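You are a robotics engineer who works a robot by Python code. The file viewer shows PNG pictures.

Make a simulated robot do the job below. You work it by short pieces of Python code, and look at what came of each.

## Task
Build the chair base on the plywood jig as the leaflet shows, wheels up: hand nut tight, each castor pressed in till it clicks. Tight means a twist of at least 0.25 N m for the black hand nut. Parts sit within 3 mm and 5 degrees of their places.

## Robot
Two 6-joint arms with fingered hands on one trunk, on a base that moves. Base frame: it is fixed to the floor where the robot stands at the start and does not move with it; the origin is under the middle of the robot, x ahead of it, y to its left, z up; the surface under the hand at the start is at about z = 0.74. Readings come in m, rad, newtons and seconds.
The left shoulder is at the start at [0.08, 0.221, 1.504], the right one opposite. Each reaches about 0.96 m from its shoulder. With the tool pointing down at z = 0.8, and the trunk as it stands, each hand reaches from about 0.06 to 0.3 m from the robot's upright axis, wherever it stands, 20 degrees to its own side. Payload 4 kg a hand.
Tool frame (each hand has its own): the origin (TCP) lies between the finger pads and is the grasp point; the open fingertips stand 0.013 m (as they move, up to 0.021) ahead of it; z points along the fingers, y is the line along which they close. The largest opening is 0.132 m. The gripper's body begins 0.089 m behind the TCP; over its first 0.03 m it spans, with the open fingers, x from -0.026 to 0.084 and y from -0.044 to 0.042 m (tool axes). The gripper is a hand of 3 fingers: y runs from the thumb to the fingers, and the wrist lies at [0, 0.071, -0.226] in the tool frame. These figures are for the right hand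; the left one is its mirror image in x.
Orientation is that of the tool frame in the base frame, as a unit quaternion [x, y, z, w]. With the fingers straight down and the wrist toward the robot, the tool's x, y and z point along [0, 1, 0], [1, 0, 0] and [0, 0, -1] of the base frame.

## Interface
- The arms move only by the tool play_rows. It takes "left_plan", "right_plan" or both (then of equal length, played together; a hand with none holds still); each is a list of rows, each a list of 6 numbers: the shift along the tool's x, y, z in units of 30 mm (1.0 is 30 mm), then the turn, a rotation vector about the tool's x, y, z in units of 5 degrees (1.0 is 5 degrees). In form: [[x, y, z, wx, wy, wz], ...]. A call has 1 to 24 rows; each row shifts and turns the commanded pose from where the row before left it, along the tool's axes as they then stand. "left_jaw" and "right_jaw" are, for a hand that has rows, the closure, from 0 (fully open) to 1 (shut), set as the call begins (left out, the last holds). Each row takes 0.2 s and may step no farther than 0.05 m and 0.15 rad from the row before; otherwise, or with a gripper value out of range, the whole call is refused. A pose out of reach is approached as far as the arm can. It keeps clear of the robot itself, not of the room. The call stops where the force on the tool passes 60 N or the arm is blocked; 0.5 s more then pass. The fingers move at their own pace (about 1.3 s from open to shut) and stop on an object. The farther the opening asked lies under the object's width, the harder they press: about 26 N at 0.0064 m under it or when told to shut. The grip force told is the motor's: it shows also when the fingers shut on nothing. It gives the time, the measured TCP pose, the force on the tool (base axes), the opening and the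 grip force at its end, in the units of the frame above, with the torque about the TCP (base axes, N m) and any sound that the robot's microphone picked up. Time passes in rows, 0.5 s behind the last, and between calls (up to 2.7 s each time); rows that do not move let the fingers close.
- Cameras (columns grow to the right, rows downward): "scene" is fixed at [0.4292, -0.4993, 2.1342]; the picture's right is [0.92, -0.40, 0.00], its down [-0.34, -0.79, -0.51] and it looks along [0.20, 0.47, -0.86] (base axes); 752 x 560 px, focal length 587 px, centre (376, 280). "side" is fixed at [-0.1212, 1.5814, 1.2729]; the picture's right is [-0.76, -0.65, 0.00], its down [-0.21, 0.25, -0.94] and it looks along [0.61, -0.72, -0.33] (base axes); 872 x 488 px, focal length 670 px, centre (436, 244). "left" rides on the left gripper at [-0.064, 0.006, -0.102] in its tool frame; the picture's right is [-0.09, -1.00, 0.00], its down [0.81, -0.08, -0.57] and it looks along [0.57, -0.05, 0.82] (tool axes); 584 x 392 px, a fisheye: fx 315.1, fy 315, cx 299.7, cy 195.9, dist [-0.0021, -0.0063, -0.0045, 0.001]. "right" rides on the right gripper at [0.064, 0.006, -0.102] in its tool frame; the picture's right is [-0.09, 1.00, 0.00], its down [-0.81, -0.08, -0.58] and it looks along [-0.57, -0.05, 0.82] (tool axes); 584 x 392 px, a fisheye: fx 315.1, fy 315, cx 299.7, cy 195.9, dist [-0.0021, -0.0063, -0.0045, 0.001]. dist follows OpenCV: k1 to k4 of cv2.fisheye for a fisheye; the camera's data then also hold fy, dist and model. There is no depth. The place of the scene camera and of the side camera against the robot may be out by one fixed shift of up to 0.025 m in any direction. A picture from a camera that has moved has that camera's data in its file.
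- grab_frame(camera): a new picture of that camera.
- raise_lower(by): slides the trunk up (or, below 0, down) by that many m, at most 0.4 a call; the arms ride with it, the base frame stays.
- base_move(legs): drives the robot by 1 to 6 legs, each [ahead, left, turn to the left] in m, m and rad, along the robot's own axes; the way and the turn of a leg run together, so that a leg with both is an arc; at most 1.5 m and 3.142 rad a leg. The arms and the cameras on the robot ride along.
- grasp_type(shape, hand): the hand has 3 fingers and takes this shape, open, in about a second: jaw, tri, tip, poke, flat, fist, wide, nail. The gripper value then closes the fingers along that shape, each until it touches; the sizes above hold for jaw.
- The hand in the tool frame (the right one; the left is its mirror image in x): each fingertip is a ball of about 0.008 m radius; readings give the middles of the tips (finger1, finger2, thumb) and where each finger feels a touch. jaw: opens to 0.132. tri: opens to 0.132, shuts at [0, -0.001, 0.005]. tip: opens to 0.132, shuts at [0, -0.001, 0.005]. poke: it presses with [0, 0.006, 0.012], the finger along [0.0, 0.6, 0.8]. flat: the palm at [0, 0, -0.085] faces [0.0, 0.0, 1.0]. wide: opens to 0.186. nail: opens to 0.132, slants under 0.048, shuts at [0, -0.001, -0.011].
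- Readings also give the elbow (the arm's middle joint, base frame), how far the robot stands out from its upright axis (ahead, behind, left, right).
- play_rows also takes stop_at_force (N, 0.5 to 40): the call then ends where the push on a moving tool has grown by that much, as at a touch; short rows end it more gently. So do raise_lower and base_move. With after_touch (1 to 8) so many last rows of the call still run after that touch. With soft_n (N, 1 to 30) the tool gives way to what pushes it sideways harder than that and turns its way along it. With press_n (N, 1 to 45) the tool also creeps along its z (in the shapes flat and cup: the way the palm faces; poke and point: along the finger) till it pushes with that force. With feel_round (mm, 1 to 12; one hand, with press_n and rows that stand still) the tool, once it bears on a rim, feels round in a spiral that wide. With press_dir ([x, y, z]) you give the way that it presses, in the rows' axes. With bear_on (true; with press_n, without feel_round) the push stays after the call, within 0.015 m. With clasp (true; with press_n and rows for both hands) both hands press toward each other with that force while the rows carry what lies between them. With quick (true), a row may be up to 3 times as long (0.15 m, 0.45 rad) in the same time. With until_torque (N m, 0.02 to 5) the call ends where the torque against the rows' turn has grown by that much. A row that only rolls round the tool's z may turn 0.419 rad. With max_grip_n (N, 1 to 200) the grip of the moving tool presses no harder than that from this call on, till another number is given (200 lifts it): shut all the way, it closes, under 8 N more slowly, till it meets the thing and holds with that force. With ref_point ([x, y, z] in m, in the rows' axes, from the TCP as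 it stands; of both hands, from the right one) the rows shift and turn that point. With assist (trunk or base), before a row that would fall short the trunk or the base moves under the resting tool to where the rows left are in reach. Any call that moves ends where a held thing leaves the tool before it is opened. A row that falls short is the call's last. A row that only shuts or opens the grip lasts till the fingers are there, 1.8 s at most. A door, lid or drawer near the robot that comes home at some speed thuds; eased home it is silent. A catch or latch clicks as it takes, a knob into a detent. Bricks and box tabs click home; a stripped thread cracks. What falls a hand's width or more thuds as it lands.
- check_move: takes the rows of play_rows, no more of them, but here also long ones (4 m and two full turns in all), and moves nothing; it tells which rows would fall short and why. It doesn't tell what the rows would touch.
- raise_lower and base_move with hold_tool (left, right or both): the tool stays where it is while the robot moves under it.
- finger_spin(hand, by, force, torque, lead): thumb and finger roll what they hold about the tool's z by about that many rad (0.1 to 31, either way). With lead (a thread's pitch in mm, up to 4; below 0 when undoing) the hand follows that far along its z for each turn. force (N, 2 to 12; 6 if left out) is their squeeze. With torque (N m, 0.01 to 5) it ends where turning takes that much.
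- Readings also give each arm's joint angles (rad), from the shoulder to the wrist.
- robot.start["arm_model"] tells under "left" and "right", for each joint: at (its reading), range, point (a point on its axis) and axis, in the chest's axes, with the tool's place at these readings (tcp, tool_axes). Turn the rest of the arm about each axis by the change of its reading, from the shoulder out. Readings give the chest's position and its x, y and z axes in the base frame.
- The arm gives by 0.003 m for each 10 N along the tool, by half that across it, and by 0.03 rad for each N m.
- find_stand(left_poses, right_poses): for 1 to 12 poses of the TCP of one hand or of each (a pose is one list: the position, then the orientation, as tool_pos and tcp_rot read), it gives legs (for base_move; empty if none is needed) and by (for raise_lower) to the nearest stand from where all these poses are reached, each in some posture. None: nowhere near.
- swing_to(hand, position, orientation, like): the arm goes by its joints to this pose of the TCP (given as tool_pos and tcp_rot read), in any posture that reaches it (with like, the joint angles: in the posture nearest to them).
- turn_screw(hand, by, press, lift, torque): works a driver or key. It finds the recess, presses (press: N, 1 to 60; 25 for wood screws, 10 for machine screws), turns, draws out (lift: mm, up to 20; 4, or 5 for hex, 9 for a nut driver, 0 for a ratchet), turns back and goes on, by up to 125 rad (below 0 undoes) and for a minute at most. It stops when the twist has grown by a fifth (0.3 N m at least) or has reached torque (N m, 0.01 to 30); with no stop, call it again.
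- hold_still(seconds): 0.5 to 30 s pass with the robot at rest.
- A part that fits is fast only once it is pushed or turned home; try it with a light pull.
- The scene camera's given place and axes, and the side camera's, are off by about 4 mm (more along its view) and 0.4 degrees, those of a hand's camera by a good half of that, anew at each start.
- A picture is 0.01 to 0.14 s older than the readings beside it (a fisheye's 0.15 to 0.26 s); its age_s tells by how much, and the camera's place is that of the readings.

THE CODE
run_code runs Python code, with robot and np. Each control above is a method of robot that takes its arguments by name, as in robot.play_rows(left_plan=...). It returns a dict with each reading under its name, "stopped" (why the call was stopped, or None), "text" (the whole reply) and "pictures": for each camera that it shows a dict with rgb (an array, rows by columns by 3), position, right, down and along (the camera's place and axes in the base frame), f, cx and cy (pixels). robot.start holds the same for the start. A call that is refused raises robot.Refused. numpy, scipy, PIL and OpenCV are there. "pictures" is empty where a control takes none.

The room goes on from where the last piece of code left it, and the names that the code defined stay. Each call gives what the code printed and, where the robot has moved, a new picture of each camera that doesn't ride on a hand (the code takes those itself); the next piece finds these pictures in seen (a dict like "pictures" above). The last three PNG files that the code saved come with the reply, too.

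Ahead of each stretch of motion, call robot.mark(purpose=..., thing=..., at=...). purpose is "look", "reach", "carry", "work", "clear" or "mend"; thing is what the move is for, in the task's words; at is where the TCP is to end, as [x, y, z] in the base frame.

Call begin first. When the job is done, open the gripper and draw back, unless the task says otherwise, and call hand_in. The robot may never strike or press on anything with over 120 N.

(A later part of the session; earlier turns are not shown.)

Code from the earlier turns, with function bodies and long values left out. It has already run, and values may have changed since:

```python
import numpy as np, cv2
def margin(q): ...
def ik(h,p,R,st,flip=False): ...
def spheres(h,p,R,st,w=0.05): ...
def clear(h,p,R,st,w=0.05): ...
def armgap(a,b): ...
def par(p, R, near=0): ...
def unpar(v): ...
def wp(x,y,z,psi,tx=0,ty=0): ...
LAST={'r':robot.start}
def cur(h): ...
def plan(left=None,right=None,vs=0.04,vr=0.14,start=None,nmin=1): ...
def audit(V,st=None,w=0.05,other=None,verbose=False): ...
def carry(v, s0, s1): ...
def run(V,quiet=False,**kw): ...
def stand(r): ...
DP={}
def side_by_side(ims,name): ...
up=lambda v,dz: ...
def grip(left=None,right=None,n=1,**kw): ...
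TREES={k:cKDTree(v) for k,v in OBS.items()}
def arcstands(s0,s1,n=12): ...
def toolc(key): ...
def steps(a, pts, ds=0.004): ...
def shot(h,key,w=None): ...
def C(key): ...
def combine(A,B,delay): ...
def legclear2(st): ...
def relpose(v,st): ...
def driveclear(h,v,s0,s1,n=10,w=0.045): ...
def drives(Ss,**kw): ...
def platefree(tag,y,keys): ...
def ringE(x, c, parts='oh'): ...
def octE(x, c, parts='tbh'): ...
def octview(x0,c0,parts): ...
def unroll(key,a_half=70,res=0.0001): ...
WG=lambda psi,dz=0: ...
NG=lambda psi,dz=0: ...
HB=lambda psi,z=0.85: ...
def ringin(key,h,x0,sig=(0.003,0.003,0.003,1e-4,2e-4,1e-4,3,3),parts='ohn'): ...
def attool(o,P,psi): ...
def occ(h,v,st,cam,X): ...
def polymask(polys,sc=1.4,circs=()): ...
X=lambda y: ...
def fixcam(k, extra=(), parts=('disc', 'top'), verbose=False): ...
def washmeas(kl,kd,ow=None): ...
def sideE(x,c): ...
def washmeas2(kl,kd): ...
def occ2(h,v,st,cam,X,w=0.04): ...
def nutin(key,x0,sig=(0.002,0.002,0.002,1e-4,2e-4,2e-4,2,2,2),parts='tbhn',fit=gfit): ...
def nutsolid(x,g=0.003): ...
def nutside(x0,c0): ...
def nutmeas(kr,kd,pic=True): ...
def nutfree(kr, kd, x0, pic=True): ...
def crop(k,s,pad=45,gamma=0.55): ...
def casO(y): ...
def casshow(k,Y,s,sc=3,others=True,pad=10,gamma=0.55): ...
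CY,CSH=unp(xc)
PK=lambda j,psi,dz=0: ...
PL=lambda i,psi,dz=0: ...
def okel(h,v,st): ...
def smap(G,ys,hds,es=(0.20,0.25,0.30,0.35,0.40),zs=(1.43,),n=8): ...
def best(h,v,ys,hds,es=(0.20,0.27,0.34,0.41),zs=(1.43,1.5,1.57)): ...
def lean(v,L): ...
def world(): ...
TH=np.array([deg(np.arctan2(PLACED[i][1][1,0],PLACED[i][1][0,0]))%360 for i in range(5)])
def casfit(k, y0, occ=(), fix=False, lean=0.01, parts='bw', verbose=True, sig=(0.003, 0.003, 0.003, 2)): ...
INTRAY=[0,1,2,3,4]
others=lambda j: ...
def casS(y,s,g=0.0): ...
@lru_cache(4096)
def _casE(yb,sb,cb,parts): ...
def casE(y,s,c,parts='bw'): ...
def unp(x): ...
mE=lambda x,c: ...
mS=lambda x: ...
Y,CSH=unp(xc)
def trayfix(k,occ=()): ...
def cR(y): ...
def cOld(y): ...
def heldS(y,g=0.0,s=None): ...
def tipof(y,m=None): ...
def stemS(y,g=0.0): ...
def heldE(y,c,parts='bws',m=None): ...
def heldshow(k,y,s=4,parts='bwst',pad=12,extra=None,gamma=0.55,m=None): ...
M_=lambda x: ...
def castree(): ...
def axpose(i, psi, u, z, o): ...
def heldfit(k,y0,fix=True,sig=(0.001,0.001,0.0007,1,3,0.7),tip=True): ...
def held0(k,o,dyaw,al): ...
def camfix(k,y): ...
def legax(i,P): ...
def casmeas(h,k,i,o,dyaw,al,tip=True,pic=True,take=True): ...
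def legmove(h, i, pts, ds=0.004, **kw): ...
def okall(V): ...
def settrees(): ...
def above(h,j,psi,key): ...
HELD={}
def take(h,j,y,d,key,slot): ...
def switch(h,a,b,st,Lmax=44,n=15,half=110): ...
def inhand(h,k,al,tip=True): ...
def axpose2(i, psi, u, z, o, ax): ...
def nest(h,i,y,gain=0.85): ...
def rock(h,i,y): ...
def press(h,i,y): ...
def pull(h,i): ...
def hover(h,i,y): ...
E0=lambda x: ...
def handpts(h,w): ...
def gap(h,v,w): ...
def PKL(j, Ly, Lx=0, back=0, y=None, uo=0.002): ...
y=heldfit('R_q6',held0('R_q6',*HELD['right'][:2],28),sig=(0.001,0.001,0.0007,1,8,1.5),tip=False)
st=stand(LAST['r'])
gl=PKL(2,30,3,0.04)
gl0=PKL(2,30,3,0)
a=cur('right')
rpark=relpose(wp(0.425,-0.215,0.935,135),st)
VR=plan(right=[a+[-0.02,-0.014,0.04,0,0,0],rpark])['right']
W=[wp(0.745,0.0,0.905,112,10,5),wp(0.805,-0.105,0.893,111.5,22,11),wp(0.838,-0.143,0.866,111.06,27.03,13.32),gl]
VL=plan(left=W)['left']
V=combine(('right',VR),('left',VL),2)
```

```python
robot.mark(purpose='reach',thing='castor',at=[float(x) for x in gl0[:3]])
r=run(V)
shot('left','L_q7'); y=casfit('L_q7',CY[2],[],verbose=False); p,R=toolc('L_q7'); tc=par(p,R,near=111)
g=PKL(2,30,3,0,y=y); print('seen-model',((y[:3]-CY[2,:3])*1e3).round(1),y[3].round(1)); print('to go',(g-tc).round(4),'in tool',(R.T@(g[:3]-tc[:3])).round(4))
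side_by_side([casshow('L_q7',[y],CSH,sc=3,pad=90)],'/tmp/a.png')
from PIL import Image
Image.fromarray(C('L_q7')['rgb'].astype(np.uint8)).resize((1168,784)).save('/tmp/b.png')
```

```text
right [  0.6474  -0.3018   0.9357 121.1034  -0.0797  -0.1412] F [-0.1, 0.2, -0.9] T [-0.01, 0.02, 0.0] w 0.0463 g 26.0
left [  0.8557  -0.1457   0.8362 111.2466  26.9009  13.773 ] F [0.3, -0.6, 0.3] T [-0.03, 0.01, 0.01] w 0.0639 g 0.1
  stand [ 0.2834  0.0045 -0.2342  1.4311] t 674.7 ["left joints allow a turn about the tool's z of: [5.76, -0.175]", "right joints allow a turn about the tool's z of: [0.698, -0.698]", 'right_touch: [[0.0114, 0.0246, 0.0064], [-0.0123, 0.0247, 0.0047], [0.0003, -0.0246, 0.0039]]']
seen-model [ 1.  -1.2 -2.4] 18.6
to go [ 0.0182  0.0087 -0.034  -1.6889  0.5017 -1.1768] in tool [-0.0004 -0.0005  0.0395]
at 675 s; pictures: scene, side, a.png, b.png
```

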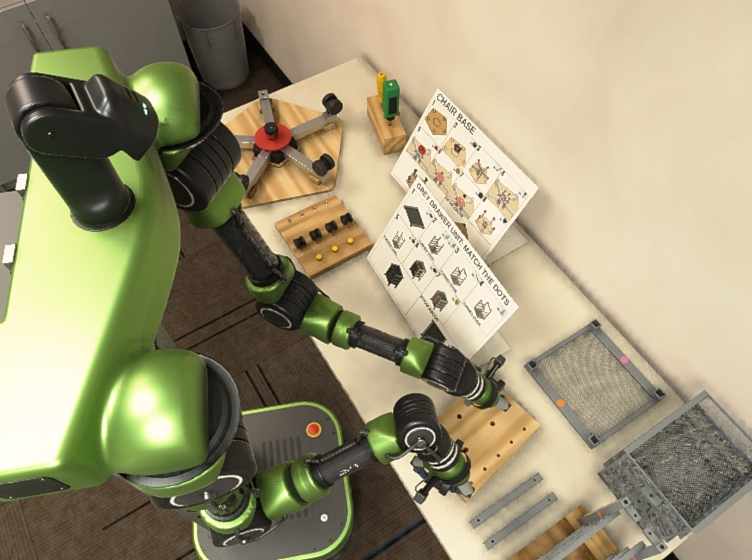

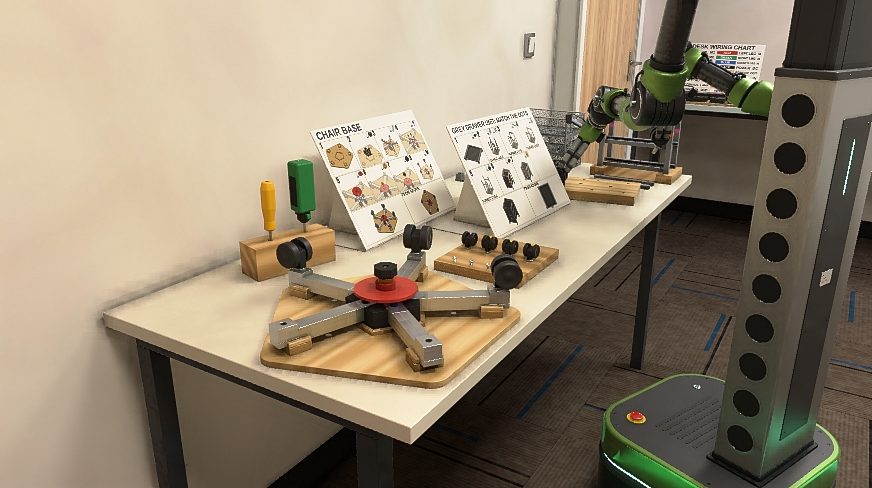

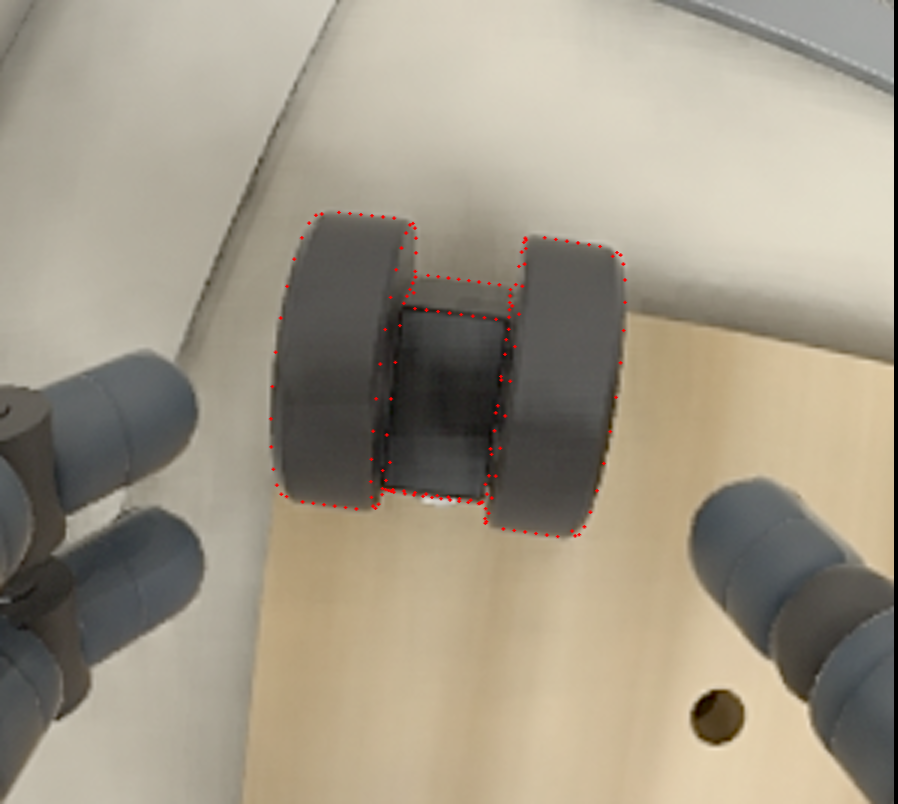

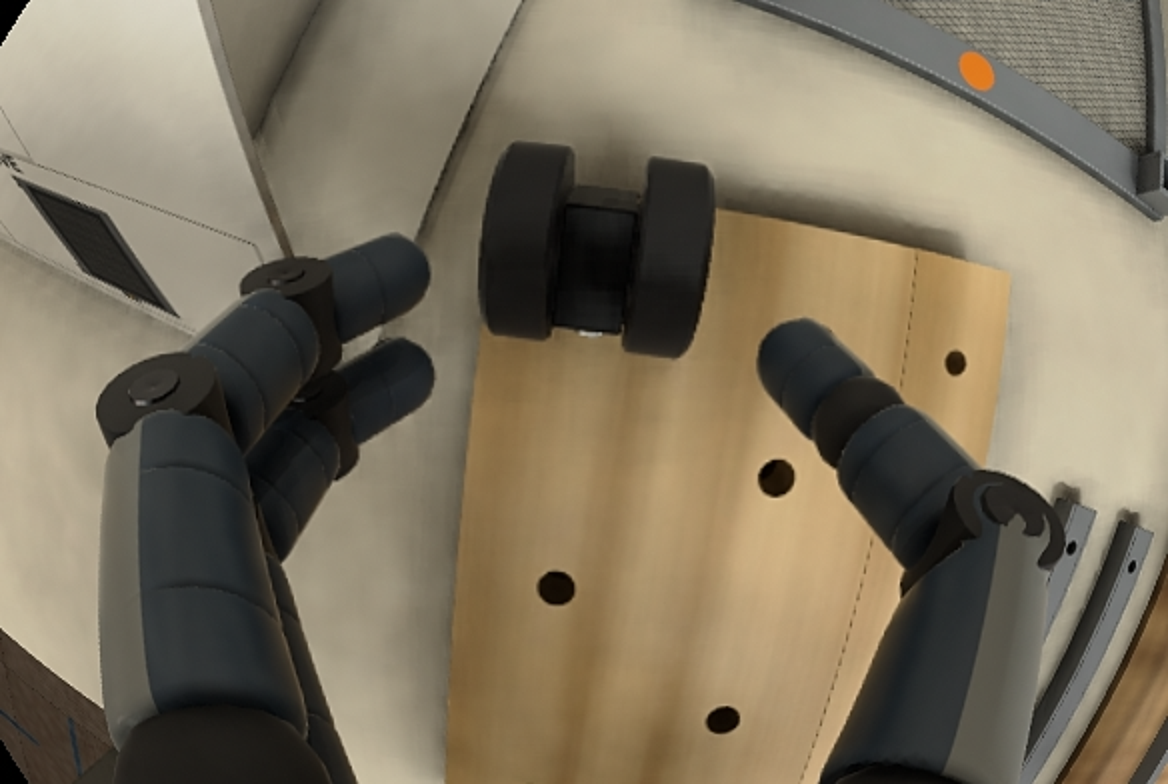

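```python
a=cur('left'); d=g-tc; b=a+d; print('gap',gap('left',g,0.064))
V=plan(left=[a+d*[0.4,0.4,0.4,1,1,1],b],vs=0.012); audit(V,w=0.064)
r=run(V,stop_at_force=4)
shot('left','L_q8'); y=casfit('L_q8',y,[],verbose=False); p,R=toolc('L_q8'); o=R.T@(casO(y)[0]+casO(y)[1]@[CSH[1],0,CSH[2]]-p); print('axle in tool',o.round(4),y.round(4))
side_by_side([casshow('L_q8',[y],CSH,sc=3,pad=90)],'/tmp/a.png')
```

```text
gap (np.float64(9.1), 26)
left: 6 rows, joint margin 0.37 (row 0, joint 5), max step 0.04, clear 0.004 castors (row 3), end q [-0.53  0.23  1.25 -0.12 -0.68  2.54]
   arm gap 0.079 (row 0)
left [  0.8732  -0.1354   0.8037 109.6858  27.3737  12.5183] F [0.0, -0.2, 0.4] T [0.02, -0.01, 0.0] w 0.0639 g 0.0
  stand [ 0.2833  0.0045 -0.2342  1.4311] t 676.8 ["left joints allow a turn about the tool's z of: [2.443, -0.175]"]
axle in tool [-0.0006 -0.0006  0.0068] [ 0.8723 -0.1346  0.8062 19.0503  0.0002 -0.0004]
at 677 s; pictures: scene, side, a.png
```

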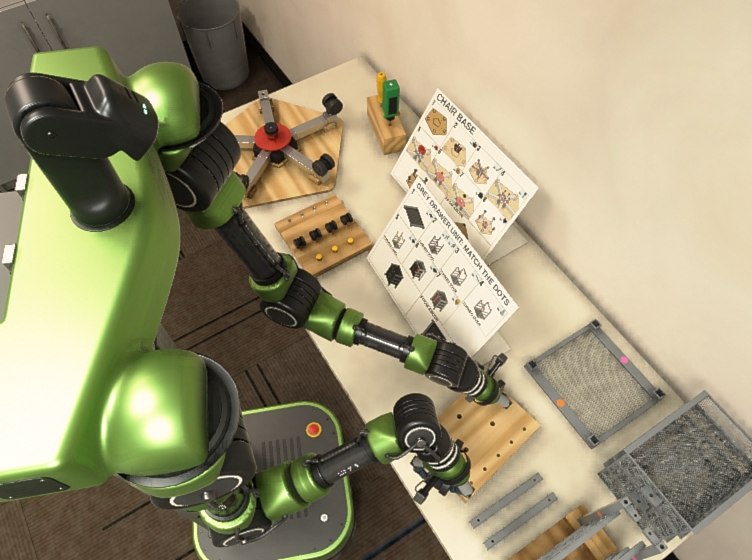

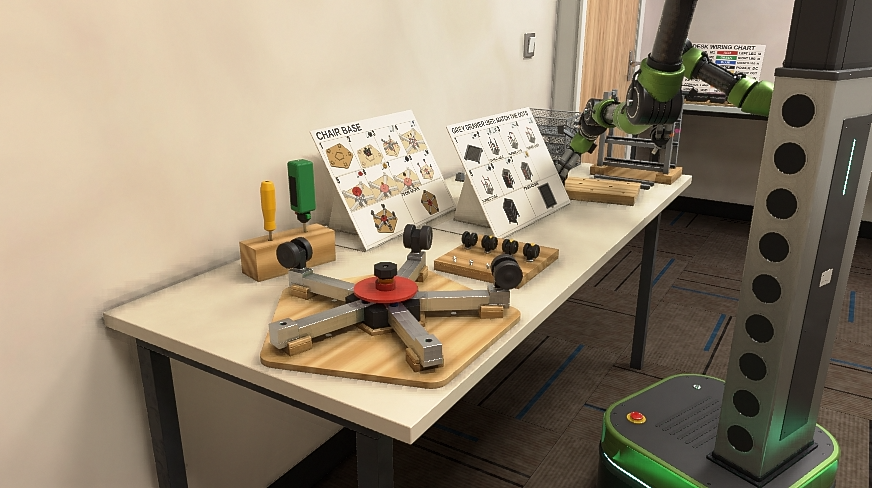

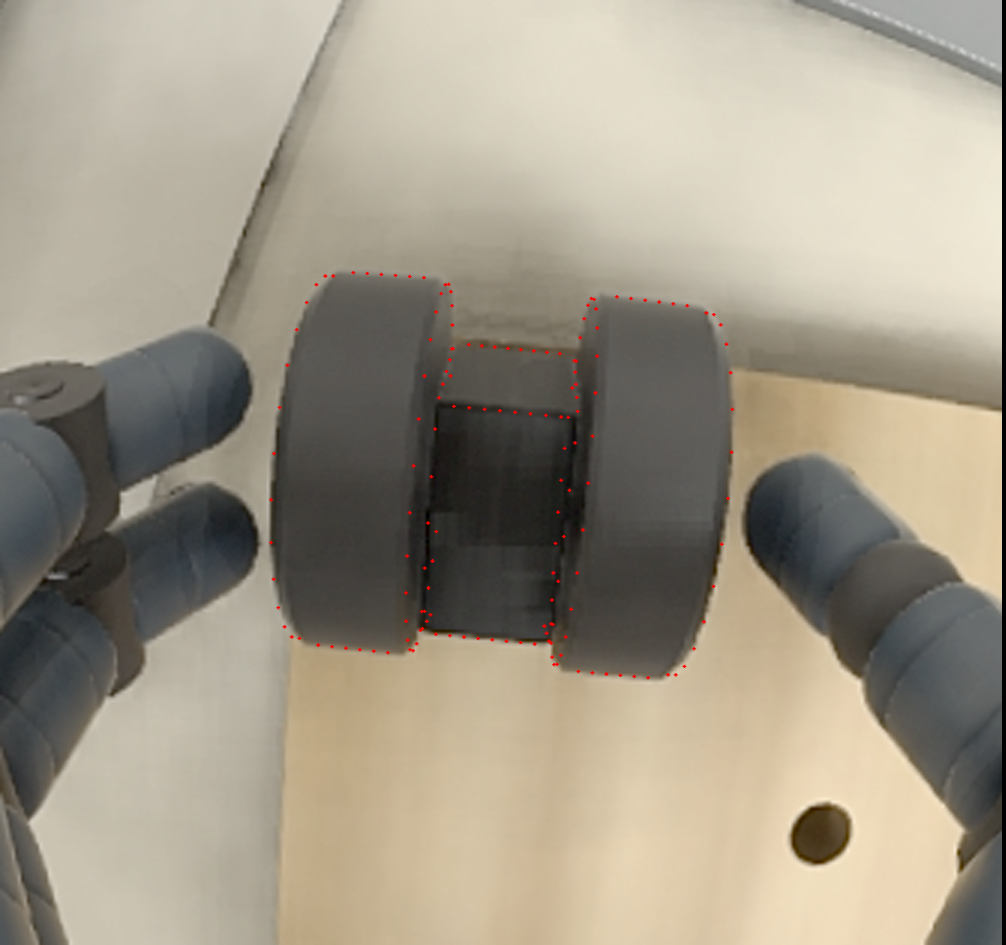

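```python
r=grip(left=1.0,n=1,max_grip_n=200); shot('left','L_q9'); y=casfit('L_q9',y,[],lean=2,verbose=False); p,R=toolc('L_q9')
o=R.T@(casO(y)[0]+casO(y)[1]@[CSH[1],0,CSH[2]]-p); print('axle in tool',o.round(4),y.round(4))
if 0.044<r['left_gripper_width']<0.049 and np.linalg.norm(r['left_force'])<8:
    robot.mark(purpose='carry',thing='castor',at=[float(x) for x in PL(1,0)[:3]])
    a=cur('left'); r=run({'left':steps(a,[up(a,0.032)],0.005)},stop_at_force=7)
    INTRAY.remove(2); castree(); HELD['left']=(o,-90.0)
    shot('left','L_r0'); Image.fromarray(C('L_r0')['rgb'].astype(np.uint8)).resize((1168,784)).save('/tmp/b.png')
```

```text
left [  0.8734  -0.1352   0.8041 109.5688  27.5216  12.3963] F [0.8, 0.3, 0.1] T [-0.03, 0.02, 0.03] w 0.0455 g 25.8
  stand [ 0.2834  0.0043 -0.2342  1.4311] t 678.4 ["left joints allow a turn about the tool's z of: [2.443, -0.175]", 'left_touch: [[-0.0117, 0.0245, 0.0046], [0.0116, 0.0255, 0.0054], [0.0003, -0.0253, 0.0034]]']
  tips [[-0.0115, 0.03, 0.005], [0.0117, 0.0297, 0.0054], [-0.0005, -0.0297, 0.0023]]
axle in tool [-0.001  -0.0001  0.0038] [ 0.8713 -0.1344  0.8091 18.6493  1.4424  1.7709]
left [  0.8731  -0.1348   0.8349 109.5688  27.5007  12.5101] F [-0.7, -0.8, -0.5] T [0.0, 0.04, 0.01] w 0.0451 g 26.7
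  stand [ 0.2833  0.0045 -0.2342  1.4311] t 680.3 ["left joints allow a turn about the tool's z of: [5.76, -0.175]", 'left_touch: [[-0.0127, 0.0246, 0.0048], [0.011, 0.0247, 0.005], [0.0008, -0.025, 0.0037]]']
at 680 s; pictures: scene, side, b.png
```

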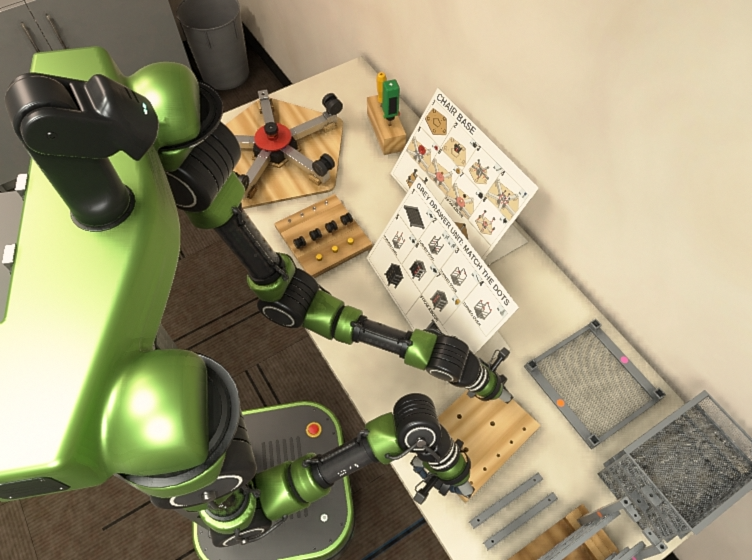

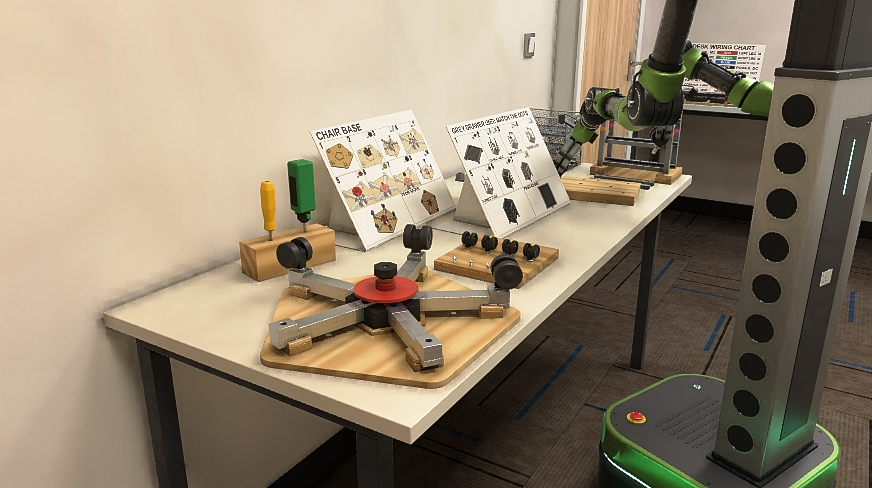

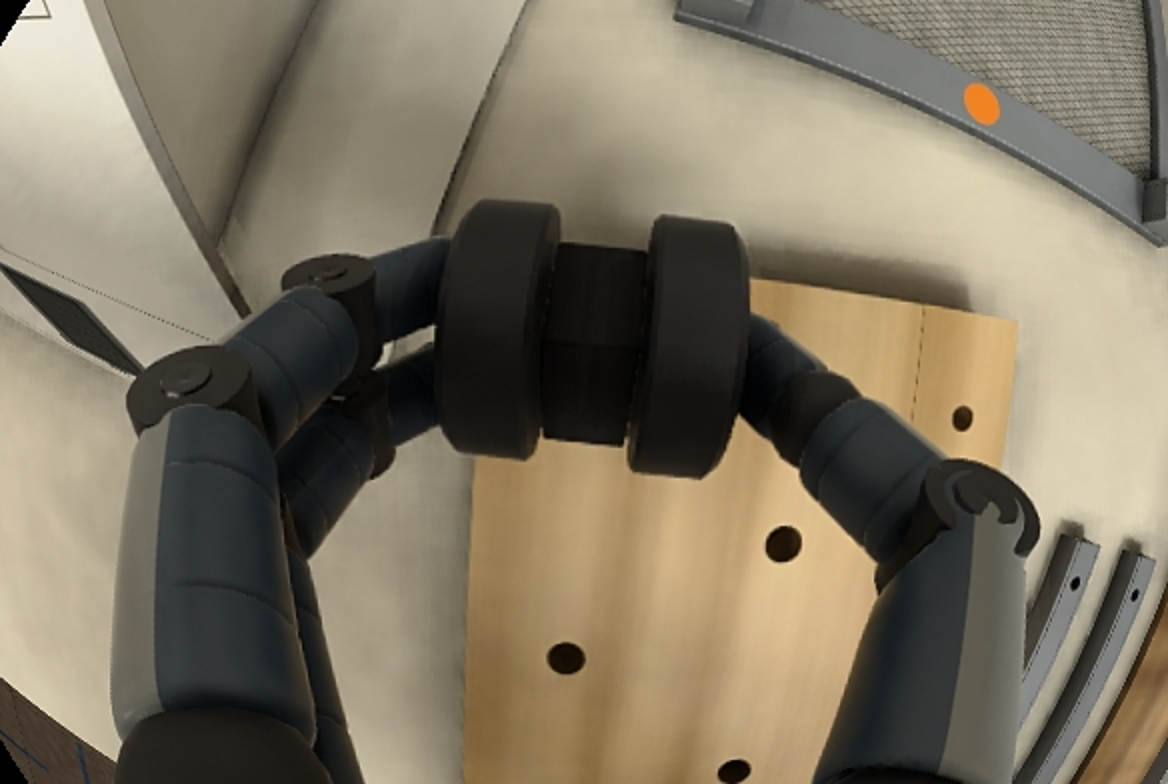

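```python
st=stand(LAST['r']); SJ=np.array([0.287,0.45,0.5,st[3]])
nT=np.array([0.988,0.154])
print([ (round(float(legclear2(s)),3),round(0.553-nT@s[:2],3)) for s in arcstands(st,SJ,8)])
for h,opts in (('left',[(0.42,0.2,0.94,135),(0.45,0.3,0.94,140),(0.47,0.25,0.94,140),(0.48,0.3,0.94,140)]),('right',[(0.425,-0.215,0.935,135),(0.40,-0.05,0.94,170),(0.38,-0.05,0.94,180),(0.40,0.0,0.94,185),(0.40,-0.1,0.94,170)])):
    for o_ in opts:
        v=relpose(wp(*o_),st); s=ik(h,*unpar(v),st)
        print(h,o_,v.round(3),'margin',margin(s[0]).round(2) if s else None,driveclear(h,v,st,SJ),carry(v,st,SJ).round(3))
```

```text
[(0.352, np.float64(0.272)), (0.387, np.float64(0.242)), (0.443, np.float64(0.219)), (0.451, np.float64(0.202)), (0.366, np.float64(0.191)), (0.285, np.float64(0.187)), (0.212, np.float64(0.19)), (0.156, np.float64(0.2))]
left (0.42, 0.2, 0.94, 135) [  0.738   0.102   0.94  121.579   0.      0.   ] margin [1.77 0.96 0.35 2.34 0.46 0.63] (np.float64(0.08059740109538904), 'set') [  0.56    0.827   0.94  163.648   0.      0.   ]
left (0.45, 0.3, 0.94, 140) [  0.791   0.192   0.94  126.579   0.      0.   ] margin [1.49 1.09 0.48 2.26 0.37 0.77] (np.float64(0.0423487728844392), 'leafD') [  0.538   0.929   0.94  168.648   0.      0.   ]
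left (0.47, 0.25, 0.94, 140) [  0.798   0.139   0.94  126.579   0.      0.   ] margin [1.65 1.1  0.49 2.33 0.45 0.65] (np.float64(0.03285677678819194), 'leafD') [  0.58    0.895   0.94  168.648   0.      0.   ]
left (0.48, 0.3, 0.94, 140) [  0.82    0.185   0.94  126.579   0.      0.   ] margin [1.52 1.17 0.56 2.27 0.39 0.75] (np.float64(0.016662244665042104), 'leafD') [  0.564   0.943   0.94  168.648   0.      0.   ]
right (0.425, -0.215, 0.935, 135) [  0.647  -0.303   0.935 121.579   0.      0.   ] margin [1.68 0.98 0.38 2.3  0.43 0.7 ] (np.float64(0.038010675730353445), 'leafD') [  0.763   0.465   0.935 163.648   0.      0.   ]
right (0.4, -0.05, 0.94, 170) [  0.661  -0.137   0.94  156.579   0.      0.   ] margin [1.24 1.02 0.4  2.38 0.49 0.56] (np.float64(0.07926495245033657), 'set') [  0.662   0.598   0.94  198.648   0.      0.   ]
right (0.38, -0.05, 0.94, 180) [  0.641  -0.132   0.94  166.579   0.      0.   ] margin [1.23 0.95 0.34 2.46 0.56 0.43] (np.float64(0.08935309397931392), 'set') [  0.644   0.588   0.94  208.648   0.      0.   ]
right (0.4, 0.0, 0.94, 185) [  0.672  -0.088   0.94  171.579   0.      0.   ] margin [1.16 1.07 0.45 2.47 0.56 0.41] (np.float64(0.08636868524207049), 'set') [  0.638   0.642   0.94  213.648   0.      0.   ]
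right (0.4, -0.1, 0.94, 170) [  0.649  -0.186   0.94  156.579   0.      0.   ] margin [1.38 0.94 0.33 2.45 0.55 0.45] (np.float64(0.07996531758128013), 'leafD') [  0.686   0.554   0.94  198.648   0.      0.   ]
at 680 s; pictures: none, as the robot has not moved
```

```python
al=cur('left'); ar=cur('right')
lc=relpose(wp(0.43,0.21,0.94,140),st); rc=relpose(wp(0.39,-0.07,0.94,175),st)
VL=plan(left=[wp(0.842,-0.138,0.872,110,26,12),wp(0.79,-0.07,0.915,115,15,7),lc])['left']
VR=plan(right=[rc])['right']
for dl in (2,4,6):
    V=combine(('left',VL),('right',VR),dl); print('delay',dl); audit(V,w=0.047)
print(np.c_[VL.round(3),[gap('left',v,0.047)[0] for v in VL]])
print([ (round(float(clear('left',*unpar(v),st,0.047)[0]),3),clear('left',*unpar(v),st,0.047)[1]) for v in VL])
print('drive',driveclear('left',lc,st,SJ),driveclear('right',rc,st,SJ))
lj,rj=carry(lc,st,SJ),carry(rc,st,SJ); print(lj,rj)
oL=HELD['left'][0]; g1=axpose2(1,TH[1]+90,-0.0145,0.064,oL,np.array([0,1.,0])); g2=axpose2(2,TH[2]+90,-0.0145,0.064,HELD['right'][0],np.array([0,1.,0])); print(g1,g2)
V1=plan(left=[up(g1,0.02)*0.7+lj*0.3,g1],start={'left':lj}); audit(V1,st=SJ,other=rj)
for lpark in [(0.45,0.6,0.94,120),(0.5,0.55,0.94,120),(0.55,0.55,0.94,130)]:
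    lp=relpose(wp(*lpark),SJ); print(lp.round(3))
    V2=plan(left=[up(g1,0.03),lp],start={'left':up(g1,0.02)})['left']; V3=plan(right=[up(g2,0.02)*0.7+rj*0.3,g2],start={'right':rj})['right']
    audit(combine(('left',V2),('right',V3),0),st=SJ)
```

```text
delay 2
left: 11 rows, joint margin 0.37 (row 11, joint 2), max step 0.15, clear 0.014 leafD (row 0), end q [ 0.12 -0.17  2.2   0.49 -1.52  2.43]
right: 11 rows, joint margin 0.33 (row 7, joint 2), max step 0.08, clear 0.150 rack (row 0), end q [-0.58 -0.2   2.23 -0.41 -1.45 -2.55]
   arm gap 0.061 (row 3)
delay 4
left: 11 rows, joint margin 0.37 (row 11, joint 2), max step 0.15, clear 0.014 leafD (row 0), end q [ 0.12 -0.17  2.2   0.49 -1.52  2.43]
right: 11 rows, joint margin 0.33 (row 9, joint 2), max step 0.08, clear 0.150 rack (row 0), end q [-0.58 -0.2   2.23 -0.41 -1.45 -2.55]
   arm gap 0.066 (row 3)
delay 6
left: 13 rows, joint margin 0.37 (row 11, joint 2), max step 0.15, clear 0.014 leafD (row 0), end q [ 0.12 -0.17  2.2   0.49 -1.52  2.43]
right: 13 rows, joint margin 0.33 (row 11, joint 2), max step 0.08, clear 0.150 rack (row 0), end q [-0.58 -0.2   2.23 -0.41 -1.45 -2.55]
   arm gap 0.066 (row 3)
[[  0.873  -0.135   0.835 109.569  27.501  12.51   17.1  ]
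 [  0.865  -0.137   0.845 109.601  27.363  12.471  21.2  ]
 [  0.848  -0.138   0.866 109.866  26.441  12.156  29.1  ]
 [  0.823  -0.127   0.889 111.009  23.393  10.883  45.8  ]
 [  0.805  -0.1     0.904 112.916  19.088   8.901  63.7  ]
 [  0.79   -0.069   0.915 115.066  14.887   6.948  73.   ]
 [  0.777  -0.036   0.924 117.341  11.163   5.23   81.1  ]
 [  0.766  -0.002   0.93  119.601   7.826   3.684  89.9  ]
 [  0.758   0.033   0.936 121.86    4.876   2.31   95.7  ]
 [  0.752   0.069   0.939 124.116   2.326   1.11   97.9  ]
 [  0.751   0.096   0.94  125.799   0.685   0.329  97.   ]
 [  0.75    0.109   0.94  126.579   0.      0.     95.8  ]]
[(0.014, 'leafD'), (0.021, 'leafD'), (0.029, 'leafD'), (0.048, 'leafD'), (0.067, 'leafD'), (0.075, 'leafD'), (0.084, 'leafD'), (0.093, 'leafD'), (0.098, 'leafD'), (0.1, 'leafD'), (0.099, 'leafD'), (0.098, 'leafD')]
drive (np.float64(0.07019544051290973), 'leafD') (np.float64(0.08478013148959293), 'set')
[  0.5637   0.8404   0.94   168.6479   0.       0.    ] [  0.6628   0.5755   0.94   203.6479   0.       0.    ]
[  0.6812   1.0066   0.8662 170.5807   0.       0.    ] [  0.4878   0.9074   0.8693 243.1255   0.       0.    ]
left: 8 rows, joint margin 0.37 (row 0, joint 2), max step 0.14, clear 0.080 set (row 2), end q [ 0.25  0.3   1.42  0.56 -1.29  2.19]
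   arm gap 0.179 (row 0)
[  0.394   1.192   0.94  148.648   0.      0.   ]
left: 12 rows, joint margin -0.02 (row 11, joint 4), max step 0.10, clear 0.149 set (row 0), end q [ 0.92  0.5   1.33  0.72 -2.02  1.44]
right: 12 rows, joint margin 0.34 (row 0, joint 2), max step 0.15, clear 0.073 set (row 7), end q [-1.08  0.47  1.17 -0.35 -1.03 -2.57]
   arm gap 0.038 (row 12)
[  0.462   1.172   0.94  148.648   0.      0.   ]
left: 12 rows, joint margin 0.06 (row 10, joint 4), max step 0.10, clear 0.149 set (row 0), end q [ 0.79  0.48  1.36  0.73 -1.95  1.54]
right: 12 rows, joint margin 0.34 (row 0, joint 2), max step 0.15, clear 0.073 set (row 7), end q [-1.08  0.47  1.17 -0.35 -1.03 -2.57]
   arm gap 0.010 (row 12)
[  0.506   1.196   0.94  158.648   0.      0.   ]
left: 12 rows, joint margin 0.24 (row 9, joint 4), max step 0.09, clear 0.149 set (row 0), end q [ 0.73  0.55  1.24  0.71 -1.77  1.69]
right: 12 rows, joint margin 0.34 (row 0, joint 2), max step 0.15, clear 0.073 set (row 7), end q [-1.08  0.47  1.17 -0.35 -1.03 -2.57]
   arm gap 0.001 (row 12)
at 680 s; pictures: none, as the robot has not moved
```

```python
SR=spheres('right',*unpar(g2),SJ,0.064); res=[]
for rx in (0.15,0.2,0.25,0.3,0.35,0.4,0.45):
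  for ry in (0.5,0.55,0.6,0.65,0.7):
    for ps in (130,145,160,175):
        v=relpose(wp(rx,ry,0.94,ps),SJ); s=ik('left',*unpar(v),SJ)
        if s is None: continue
        res.append((min(margin(s[0]).min(),0.3)+min(armgap(spheres('left',*unpar(v),SJ,0.064),SR),0.08)*4-0.3*np.linalg.norm(v[:2]-g1[:2]),rx,ry,ps,margin(s[0]).min(),armgap(spheres('left',*unpar(v),SJ,0.064),SR),v[:2]))
res.sort(key=lambda t:-t[0])
for t in res[:8]: print(np.round(t[:6],3),t[6].round(3))
V=combine(('left',VL),('right',VR),4); print(okall(V))
```

```text
[  0.507   0.3     0.5   175.      0.317   0.08 ] [0.311 1.033]
[  0.505   0.35    0.5   175.      0.385   0.076] [0.354 1.057]
[  0.493   0.35    0.55  175.      0.36    0.075] [0.33 1.1 ]
[  0.489   0.3     0.55  175.      0.289   0.081] [0.287 1.076]
[  0.481   0.4     0.7   160.      0.326   0.079] [0.302 1.256]
[  0.478   0.35    0.6   175.      0.352   0.074] [0.306 1.144]
[  0.476   0.35    0.7   175.      0.386   0.084] [0.259 1.232]
[  0.472   0.45    0.7   145.      0.281   0.083] [0.346 1.28 ]
(True, 'every row is in reach')
at 680 s; pictures: scene, side
```

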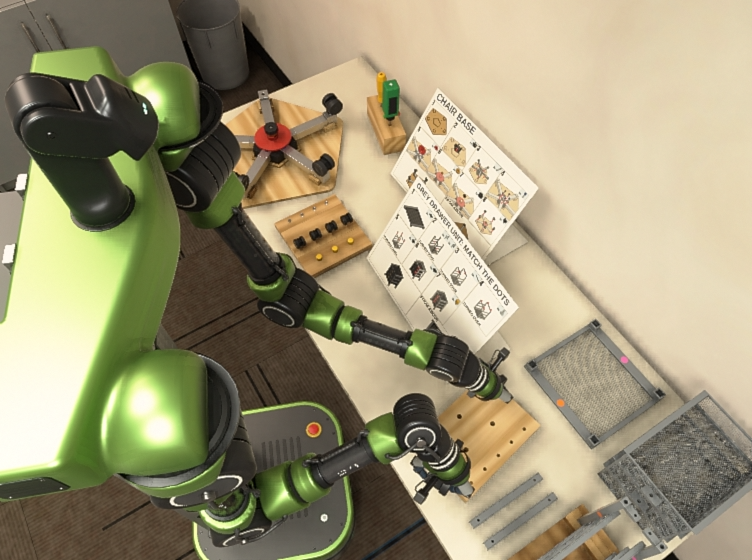

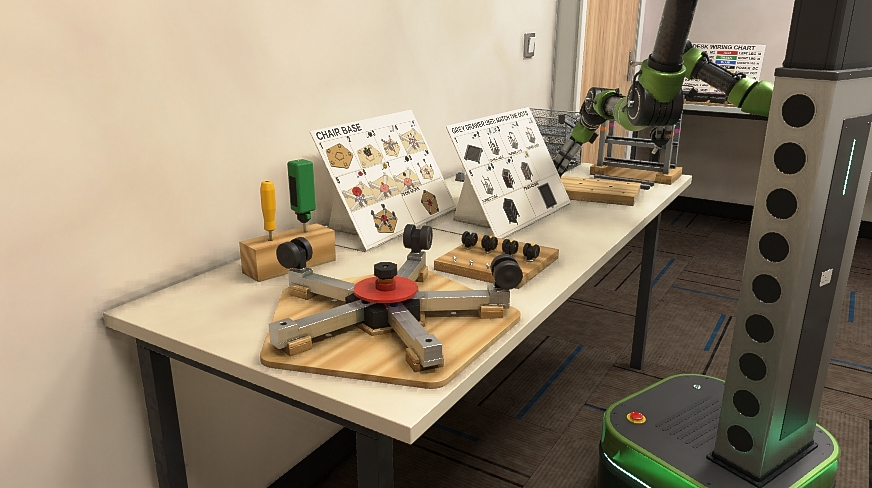

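```python
robot.mark(purpose='carry',thing='castor',at=[float(x) for x in g1[:3]])
r=run(V)
ok=not r['stopped'] and all(0.043<r[h+'_gripper_width']<0.049 for h in ('left','right')) and np.linalg.norm(cur('left')[:3]-lc[:3])<0.008 and np.linalg.norm(cur('right')[:3]-rc[:3])<0.008
print(ok)
if ok:
    s0=stand(LAST['r']); print(driveclear('left',cur('left'),s0,SJ),driveclear('right',cur('right'),s0,SJ))
    r=drives([SJ])
    shot('left','L_r1'); shot('right','R_r1')
    Image.fromarray(np.hstack([C('L_r1')['rgb'],C('R_r1')['rgb']]).astype(np.uint8)).resize((1752,588)).save('/tmp/b.png')
```

```text
left [  0.7504   0.1079   0.9425 126.5802  -0.1815  -0.1806] F [-0.1, -0.1, -1.7] T [-0.02, -0.02, 0.0] w 0.0451 g 25.9
right [  0.6455  -0.1535   0.9396 161.7682   0.3458   0.1087] F [-0.1, 0.8, -1.2] T [0.0, -0.01, 0.0] w 0.0462 g 25.1
  stand [ 0.2839  0.0053 -0.2342  1.43  ] t 683.1 ["left joints allow a turn about the tool's z of: [0.873, -0.524]", "right joints allow a turn about the tool's z of: [0.873, -0.349]", 'left_touch: [[-0.012, 0.025, 0.0049], [0.0121, 0.0247, 0.0053], [0.0002, -0.0251, 0.0038]]', 'right_touch: [[0.0119, 0.0248, 0.005], [-0.0103, 0.0258, 0.0048], [0.0, -0.0254, 0.003]]']
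True
(np.float64(0.07121514602272581), 'leafD') (np.float64(0.08531244836350063), 'set')
left [  0.5634   0.8357   0.9429 168.8045  -0.1612   0.0158] F [-0.4, -0.5, -1.4] T [0.0, -0.03, -0.04] w 0.0454 g 25.9
right [  0.6624   0.5703   0.9395 203.9859   0.0911   0.3505] F [0.0, 0.4, -0.6] T [-0.03, 0.0, -0.01] w 0.0462 g 25.8
  stand [0.2867 0.444  0.505  1.4302] t 686.0 ['left_touch: [[-0.0115, 0.0248, 0.0055], [0.0108, 0.0246, 0.0048], [-0.0001, -0.0254, 0.0036]]', 'right_touch: [[0.0117, 0.0253, 0.0046], [-0.0124, 0.0249, 0.0045], [0.0001, -0.0248, 0.0034]]']
at 686 s; pictures: scene, side, b.png
```

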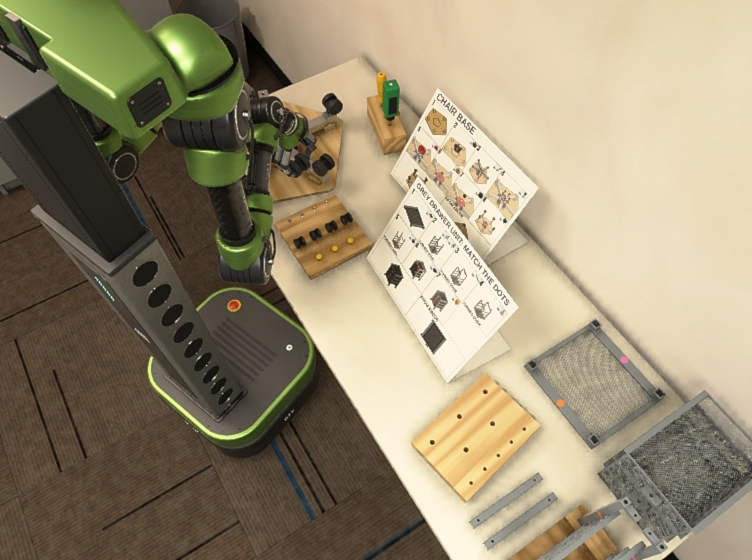

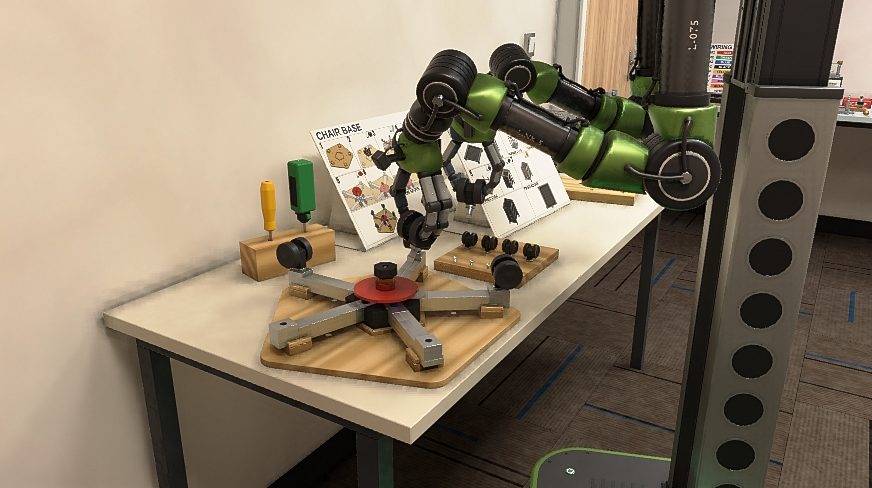

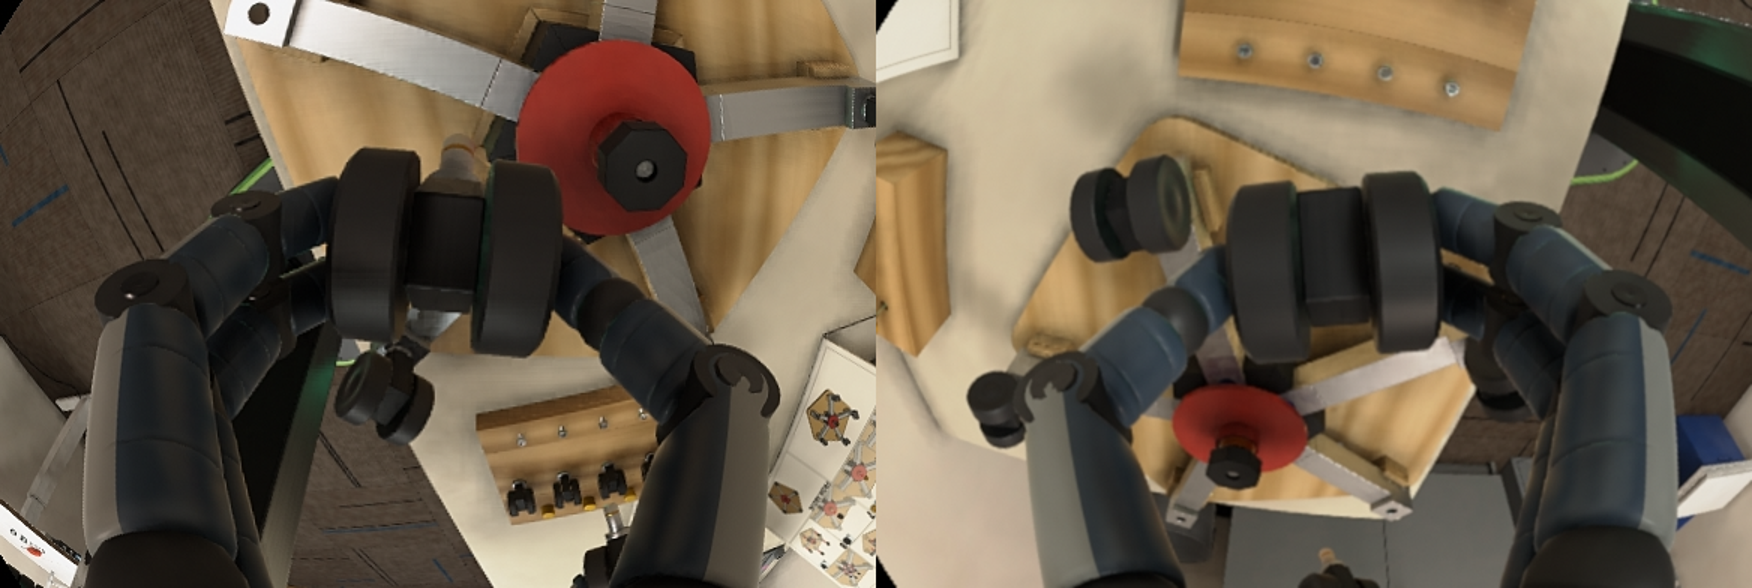

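```python
oL,axL=inhand('left','L_r1',29); oL,axL=(lambda:(HELD.__setitem__('left',(oL,-90.0)),inhand('left','L_r1',29))[1])()
y=heldfit('L_r1',held0('L_r1',oL,-90,29),sig=(0.001,0.001,0.0007,1,4,1.5)); side_by_side([heldshow('L_r1',y,4,parts='bwst',pad=20)],'/tmp/a.png')
camfix('L_r1',y); print('DP',DP['L_r1'].round(4))
g1=axpose2(1,TH[1]+90,-0.0145,0.064,oL,axL); a=cur('left'); print(g1,a)
st=stand(LAST['r'])
via=np.r_[a[:2]+0.68*(g1[:2]-a[:2]),0.905,g1[3:]*0.8+a[3:]*0.2]
V=plan(left=[via,g1]); audit(V,w=0.046); print(okall(V)); print(V['left'].round(3))
```

```text
left axle in tool [-0.0015  0.0003  0.0044] axle direction [0.002 0.999 0.034] swing 26.6 roll -1.8
left axle in tool [-0.0015  0.0003  0.0043] axle direction [0.004 0.999 0.032] swing 26.6 roll -1.7
multi [0. 0. 0. 0. 0. 0.] sd [3. 3. 3.] {'L_r1': [-1.7, 3.3, -1.4]} [('L_r1', 0, 400, 0.29)]
DP [-0.0017  0.0033 -0.0014  0.0003  0.0002 -0.0008]
[  0.6817   1.006    0.8668 170.3697  -1.8072   0.3032] [  0.5634   0.8357   0.9429 168.8045  -0.1612   0.0158]
left: 8 rows, joint margin 0.36 (row 0, joint 2), max step 0.15, clear 0.081 set (row 3), end q [ 0.24  0.33  1.39  0.53 -1.31  2.2 ]
   arm gap 0.180 (row 0)
(True, 'every row is in reach')
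[[  0.563   0.836   0.943 168.804  -0.161   0.016]
 [  0.571   0.846   0.941 168.942  -0.306   0.041]
 [  0.586   0.868   0.937 169.222  -0.6     0.092]
 [  0.606   0.897   0.928 169.555  -0.951   0.154]
 [  0.625   0.925   0.917 169.837  -1.247   0.205]
 [  0.644   0.952   0.905 170.063  -1.485   0.247]
 [  0.663   0.979   0.888 170.237  -1.667   0.279]
 [  0.676   0.997   0.874 170.335  -1.77    0.297]
 [  0.682   1.006   0.867 170.37   -1.807   0.303]]
at 686 s; pictures: scene, side, a.png
```

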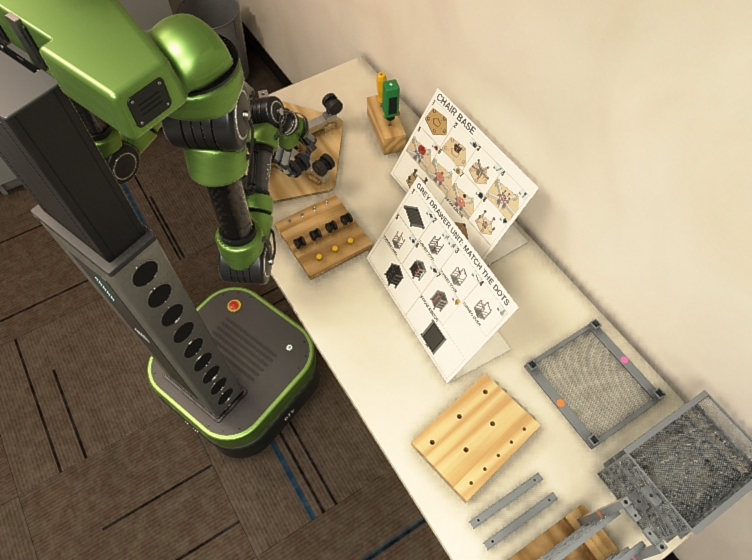

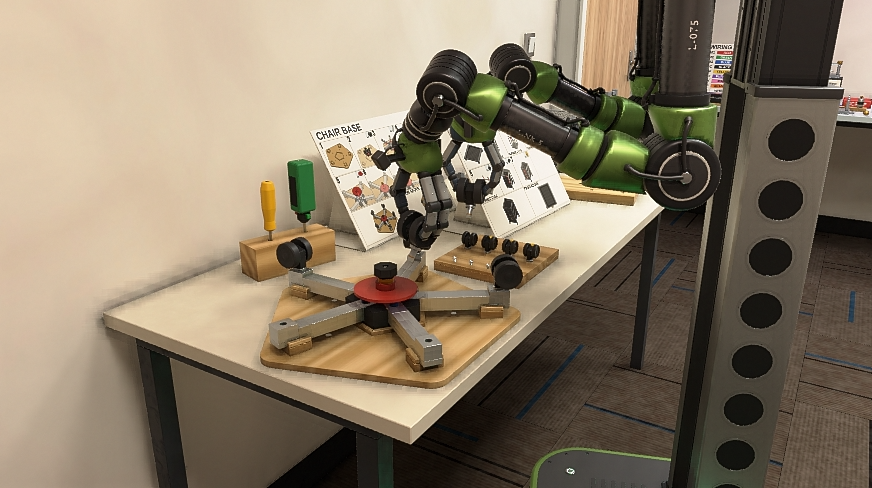

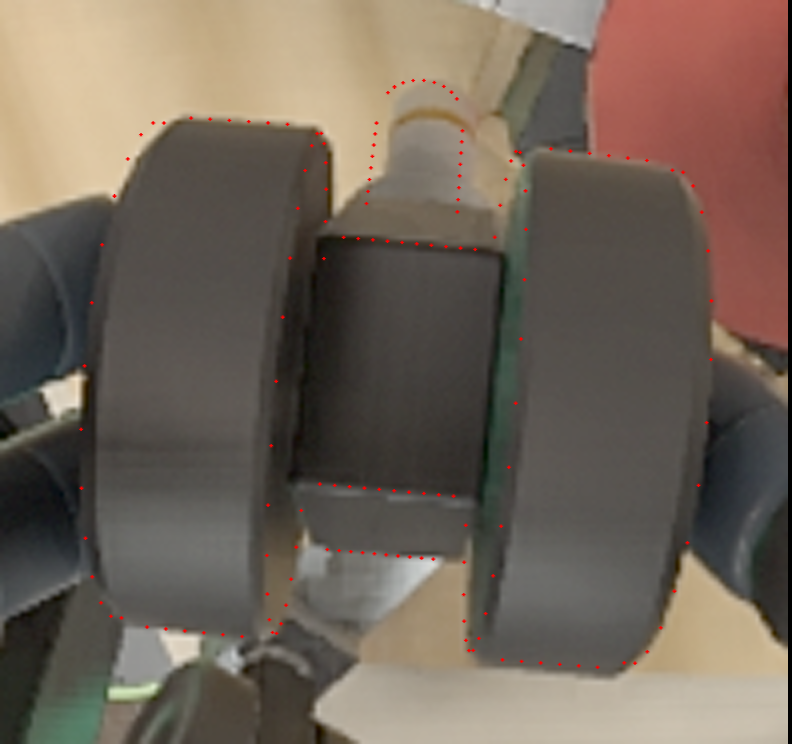

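```python
k='L_r1'; DP[k]=np.zeros(6); ims=[]
for r0 in (-3,-5):
    y0=held0(k,oL,-90,27); y0[5]=r0
    y=heldfit(k,y0,sig=(0.001,0.0015,0.001,2,4,3)); y=heldfit(k,y,sig=(0.001,0.0015,0.001,2,4,3)); p,R=toolc(k)
    print(r0,(R.T@(y[:3]-p)).round(4),(R.T@cR(y)[:,1]).round(3),y[3:].round(1)); ims.append(heldshow(k,y,4,parts='bwst',pad=10))
side_by_side(ims,'/tmp/a.png')
```

```text
-3 [-0.0016 -0.      0.0041] [0.007 0.998 0.062] [79.2 26.7 -3.4]
-5 [-0.0016 -0.      0.0041] [0.007 0.998 0.061] [79.2 26.7 -3.4]
at 686 s; pictures: a.png
```

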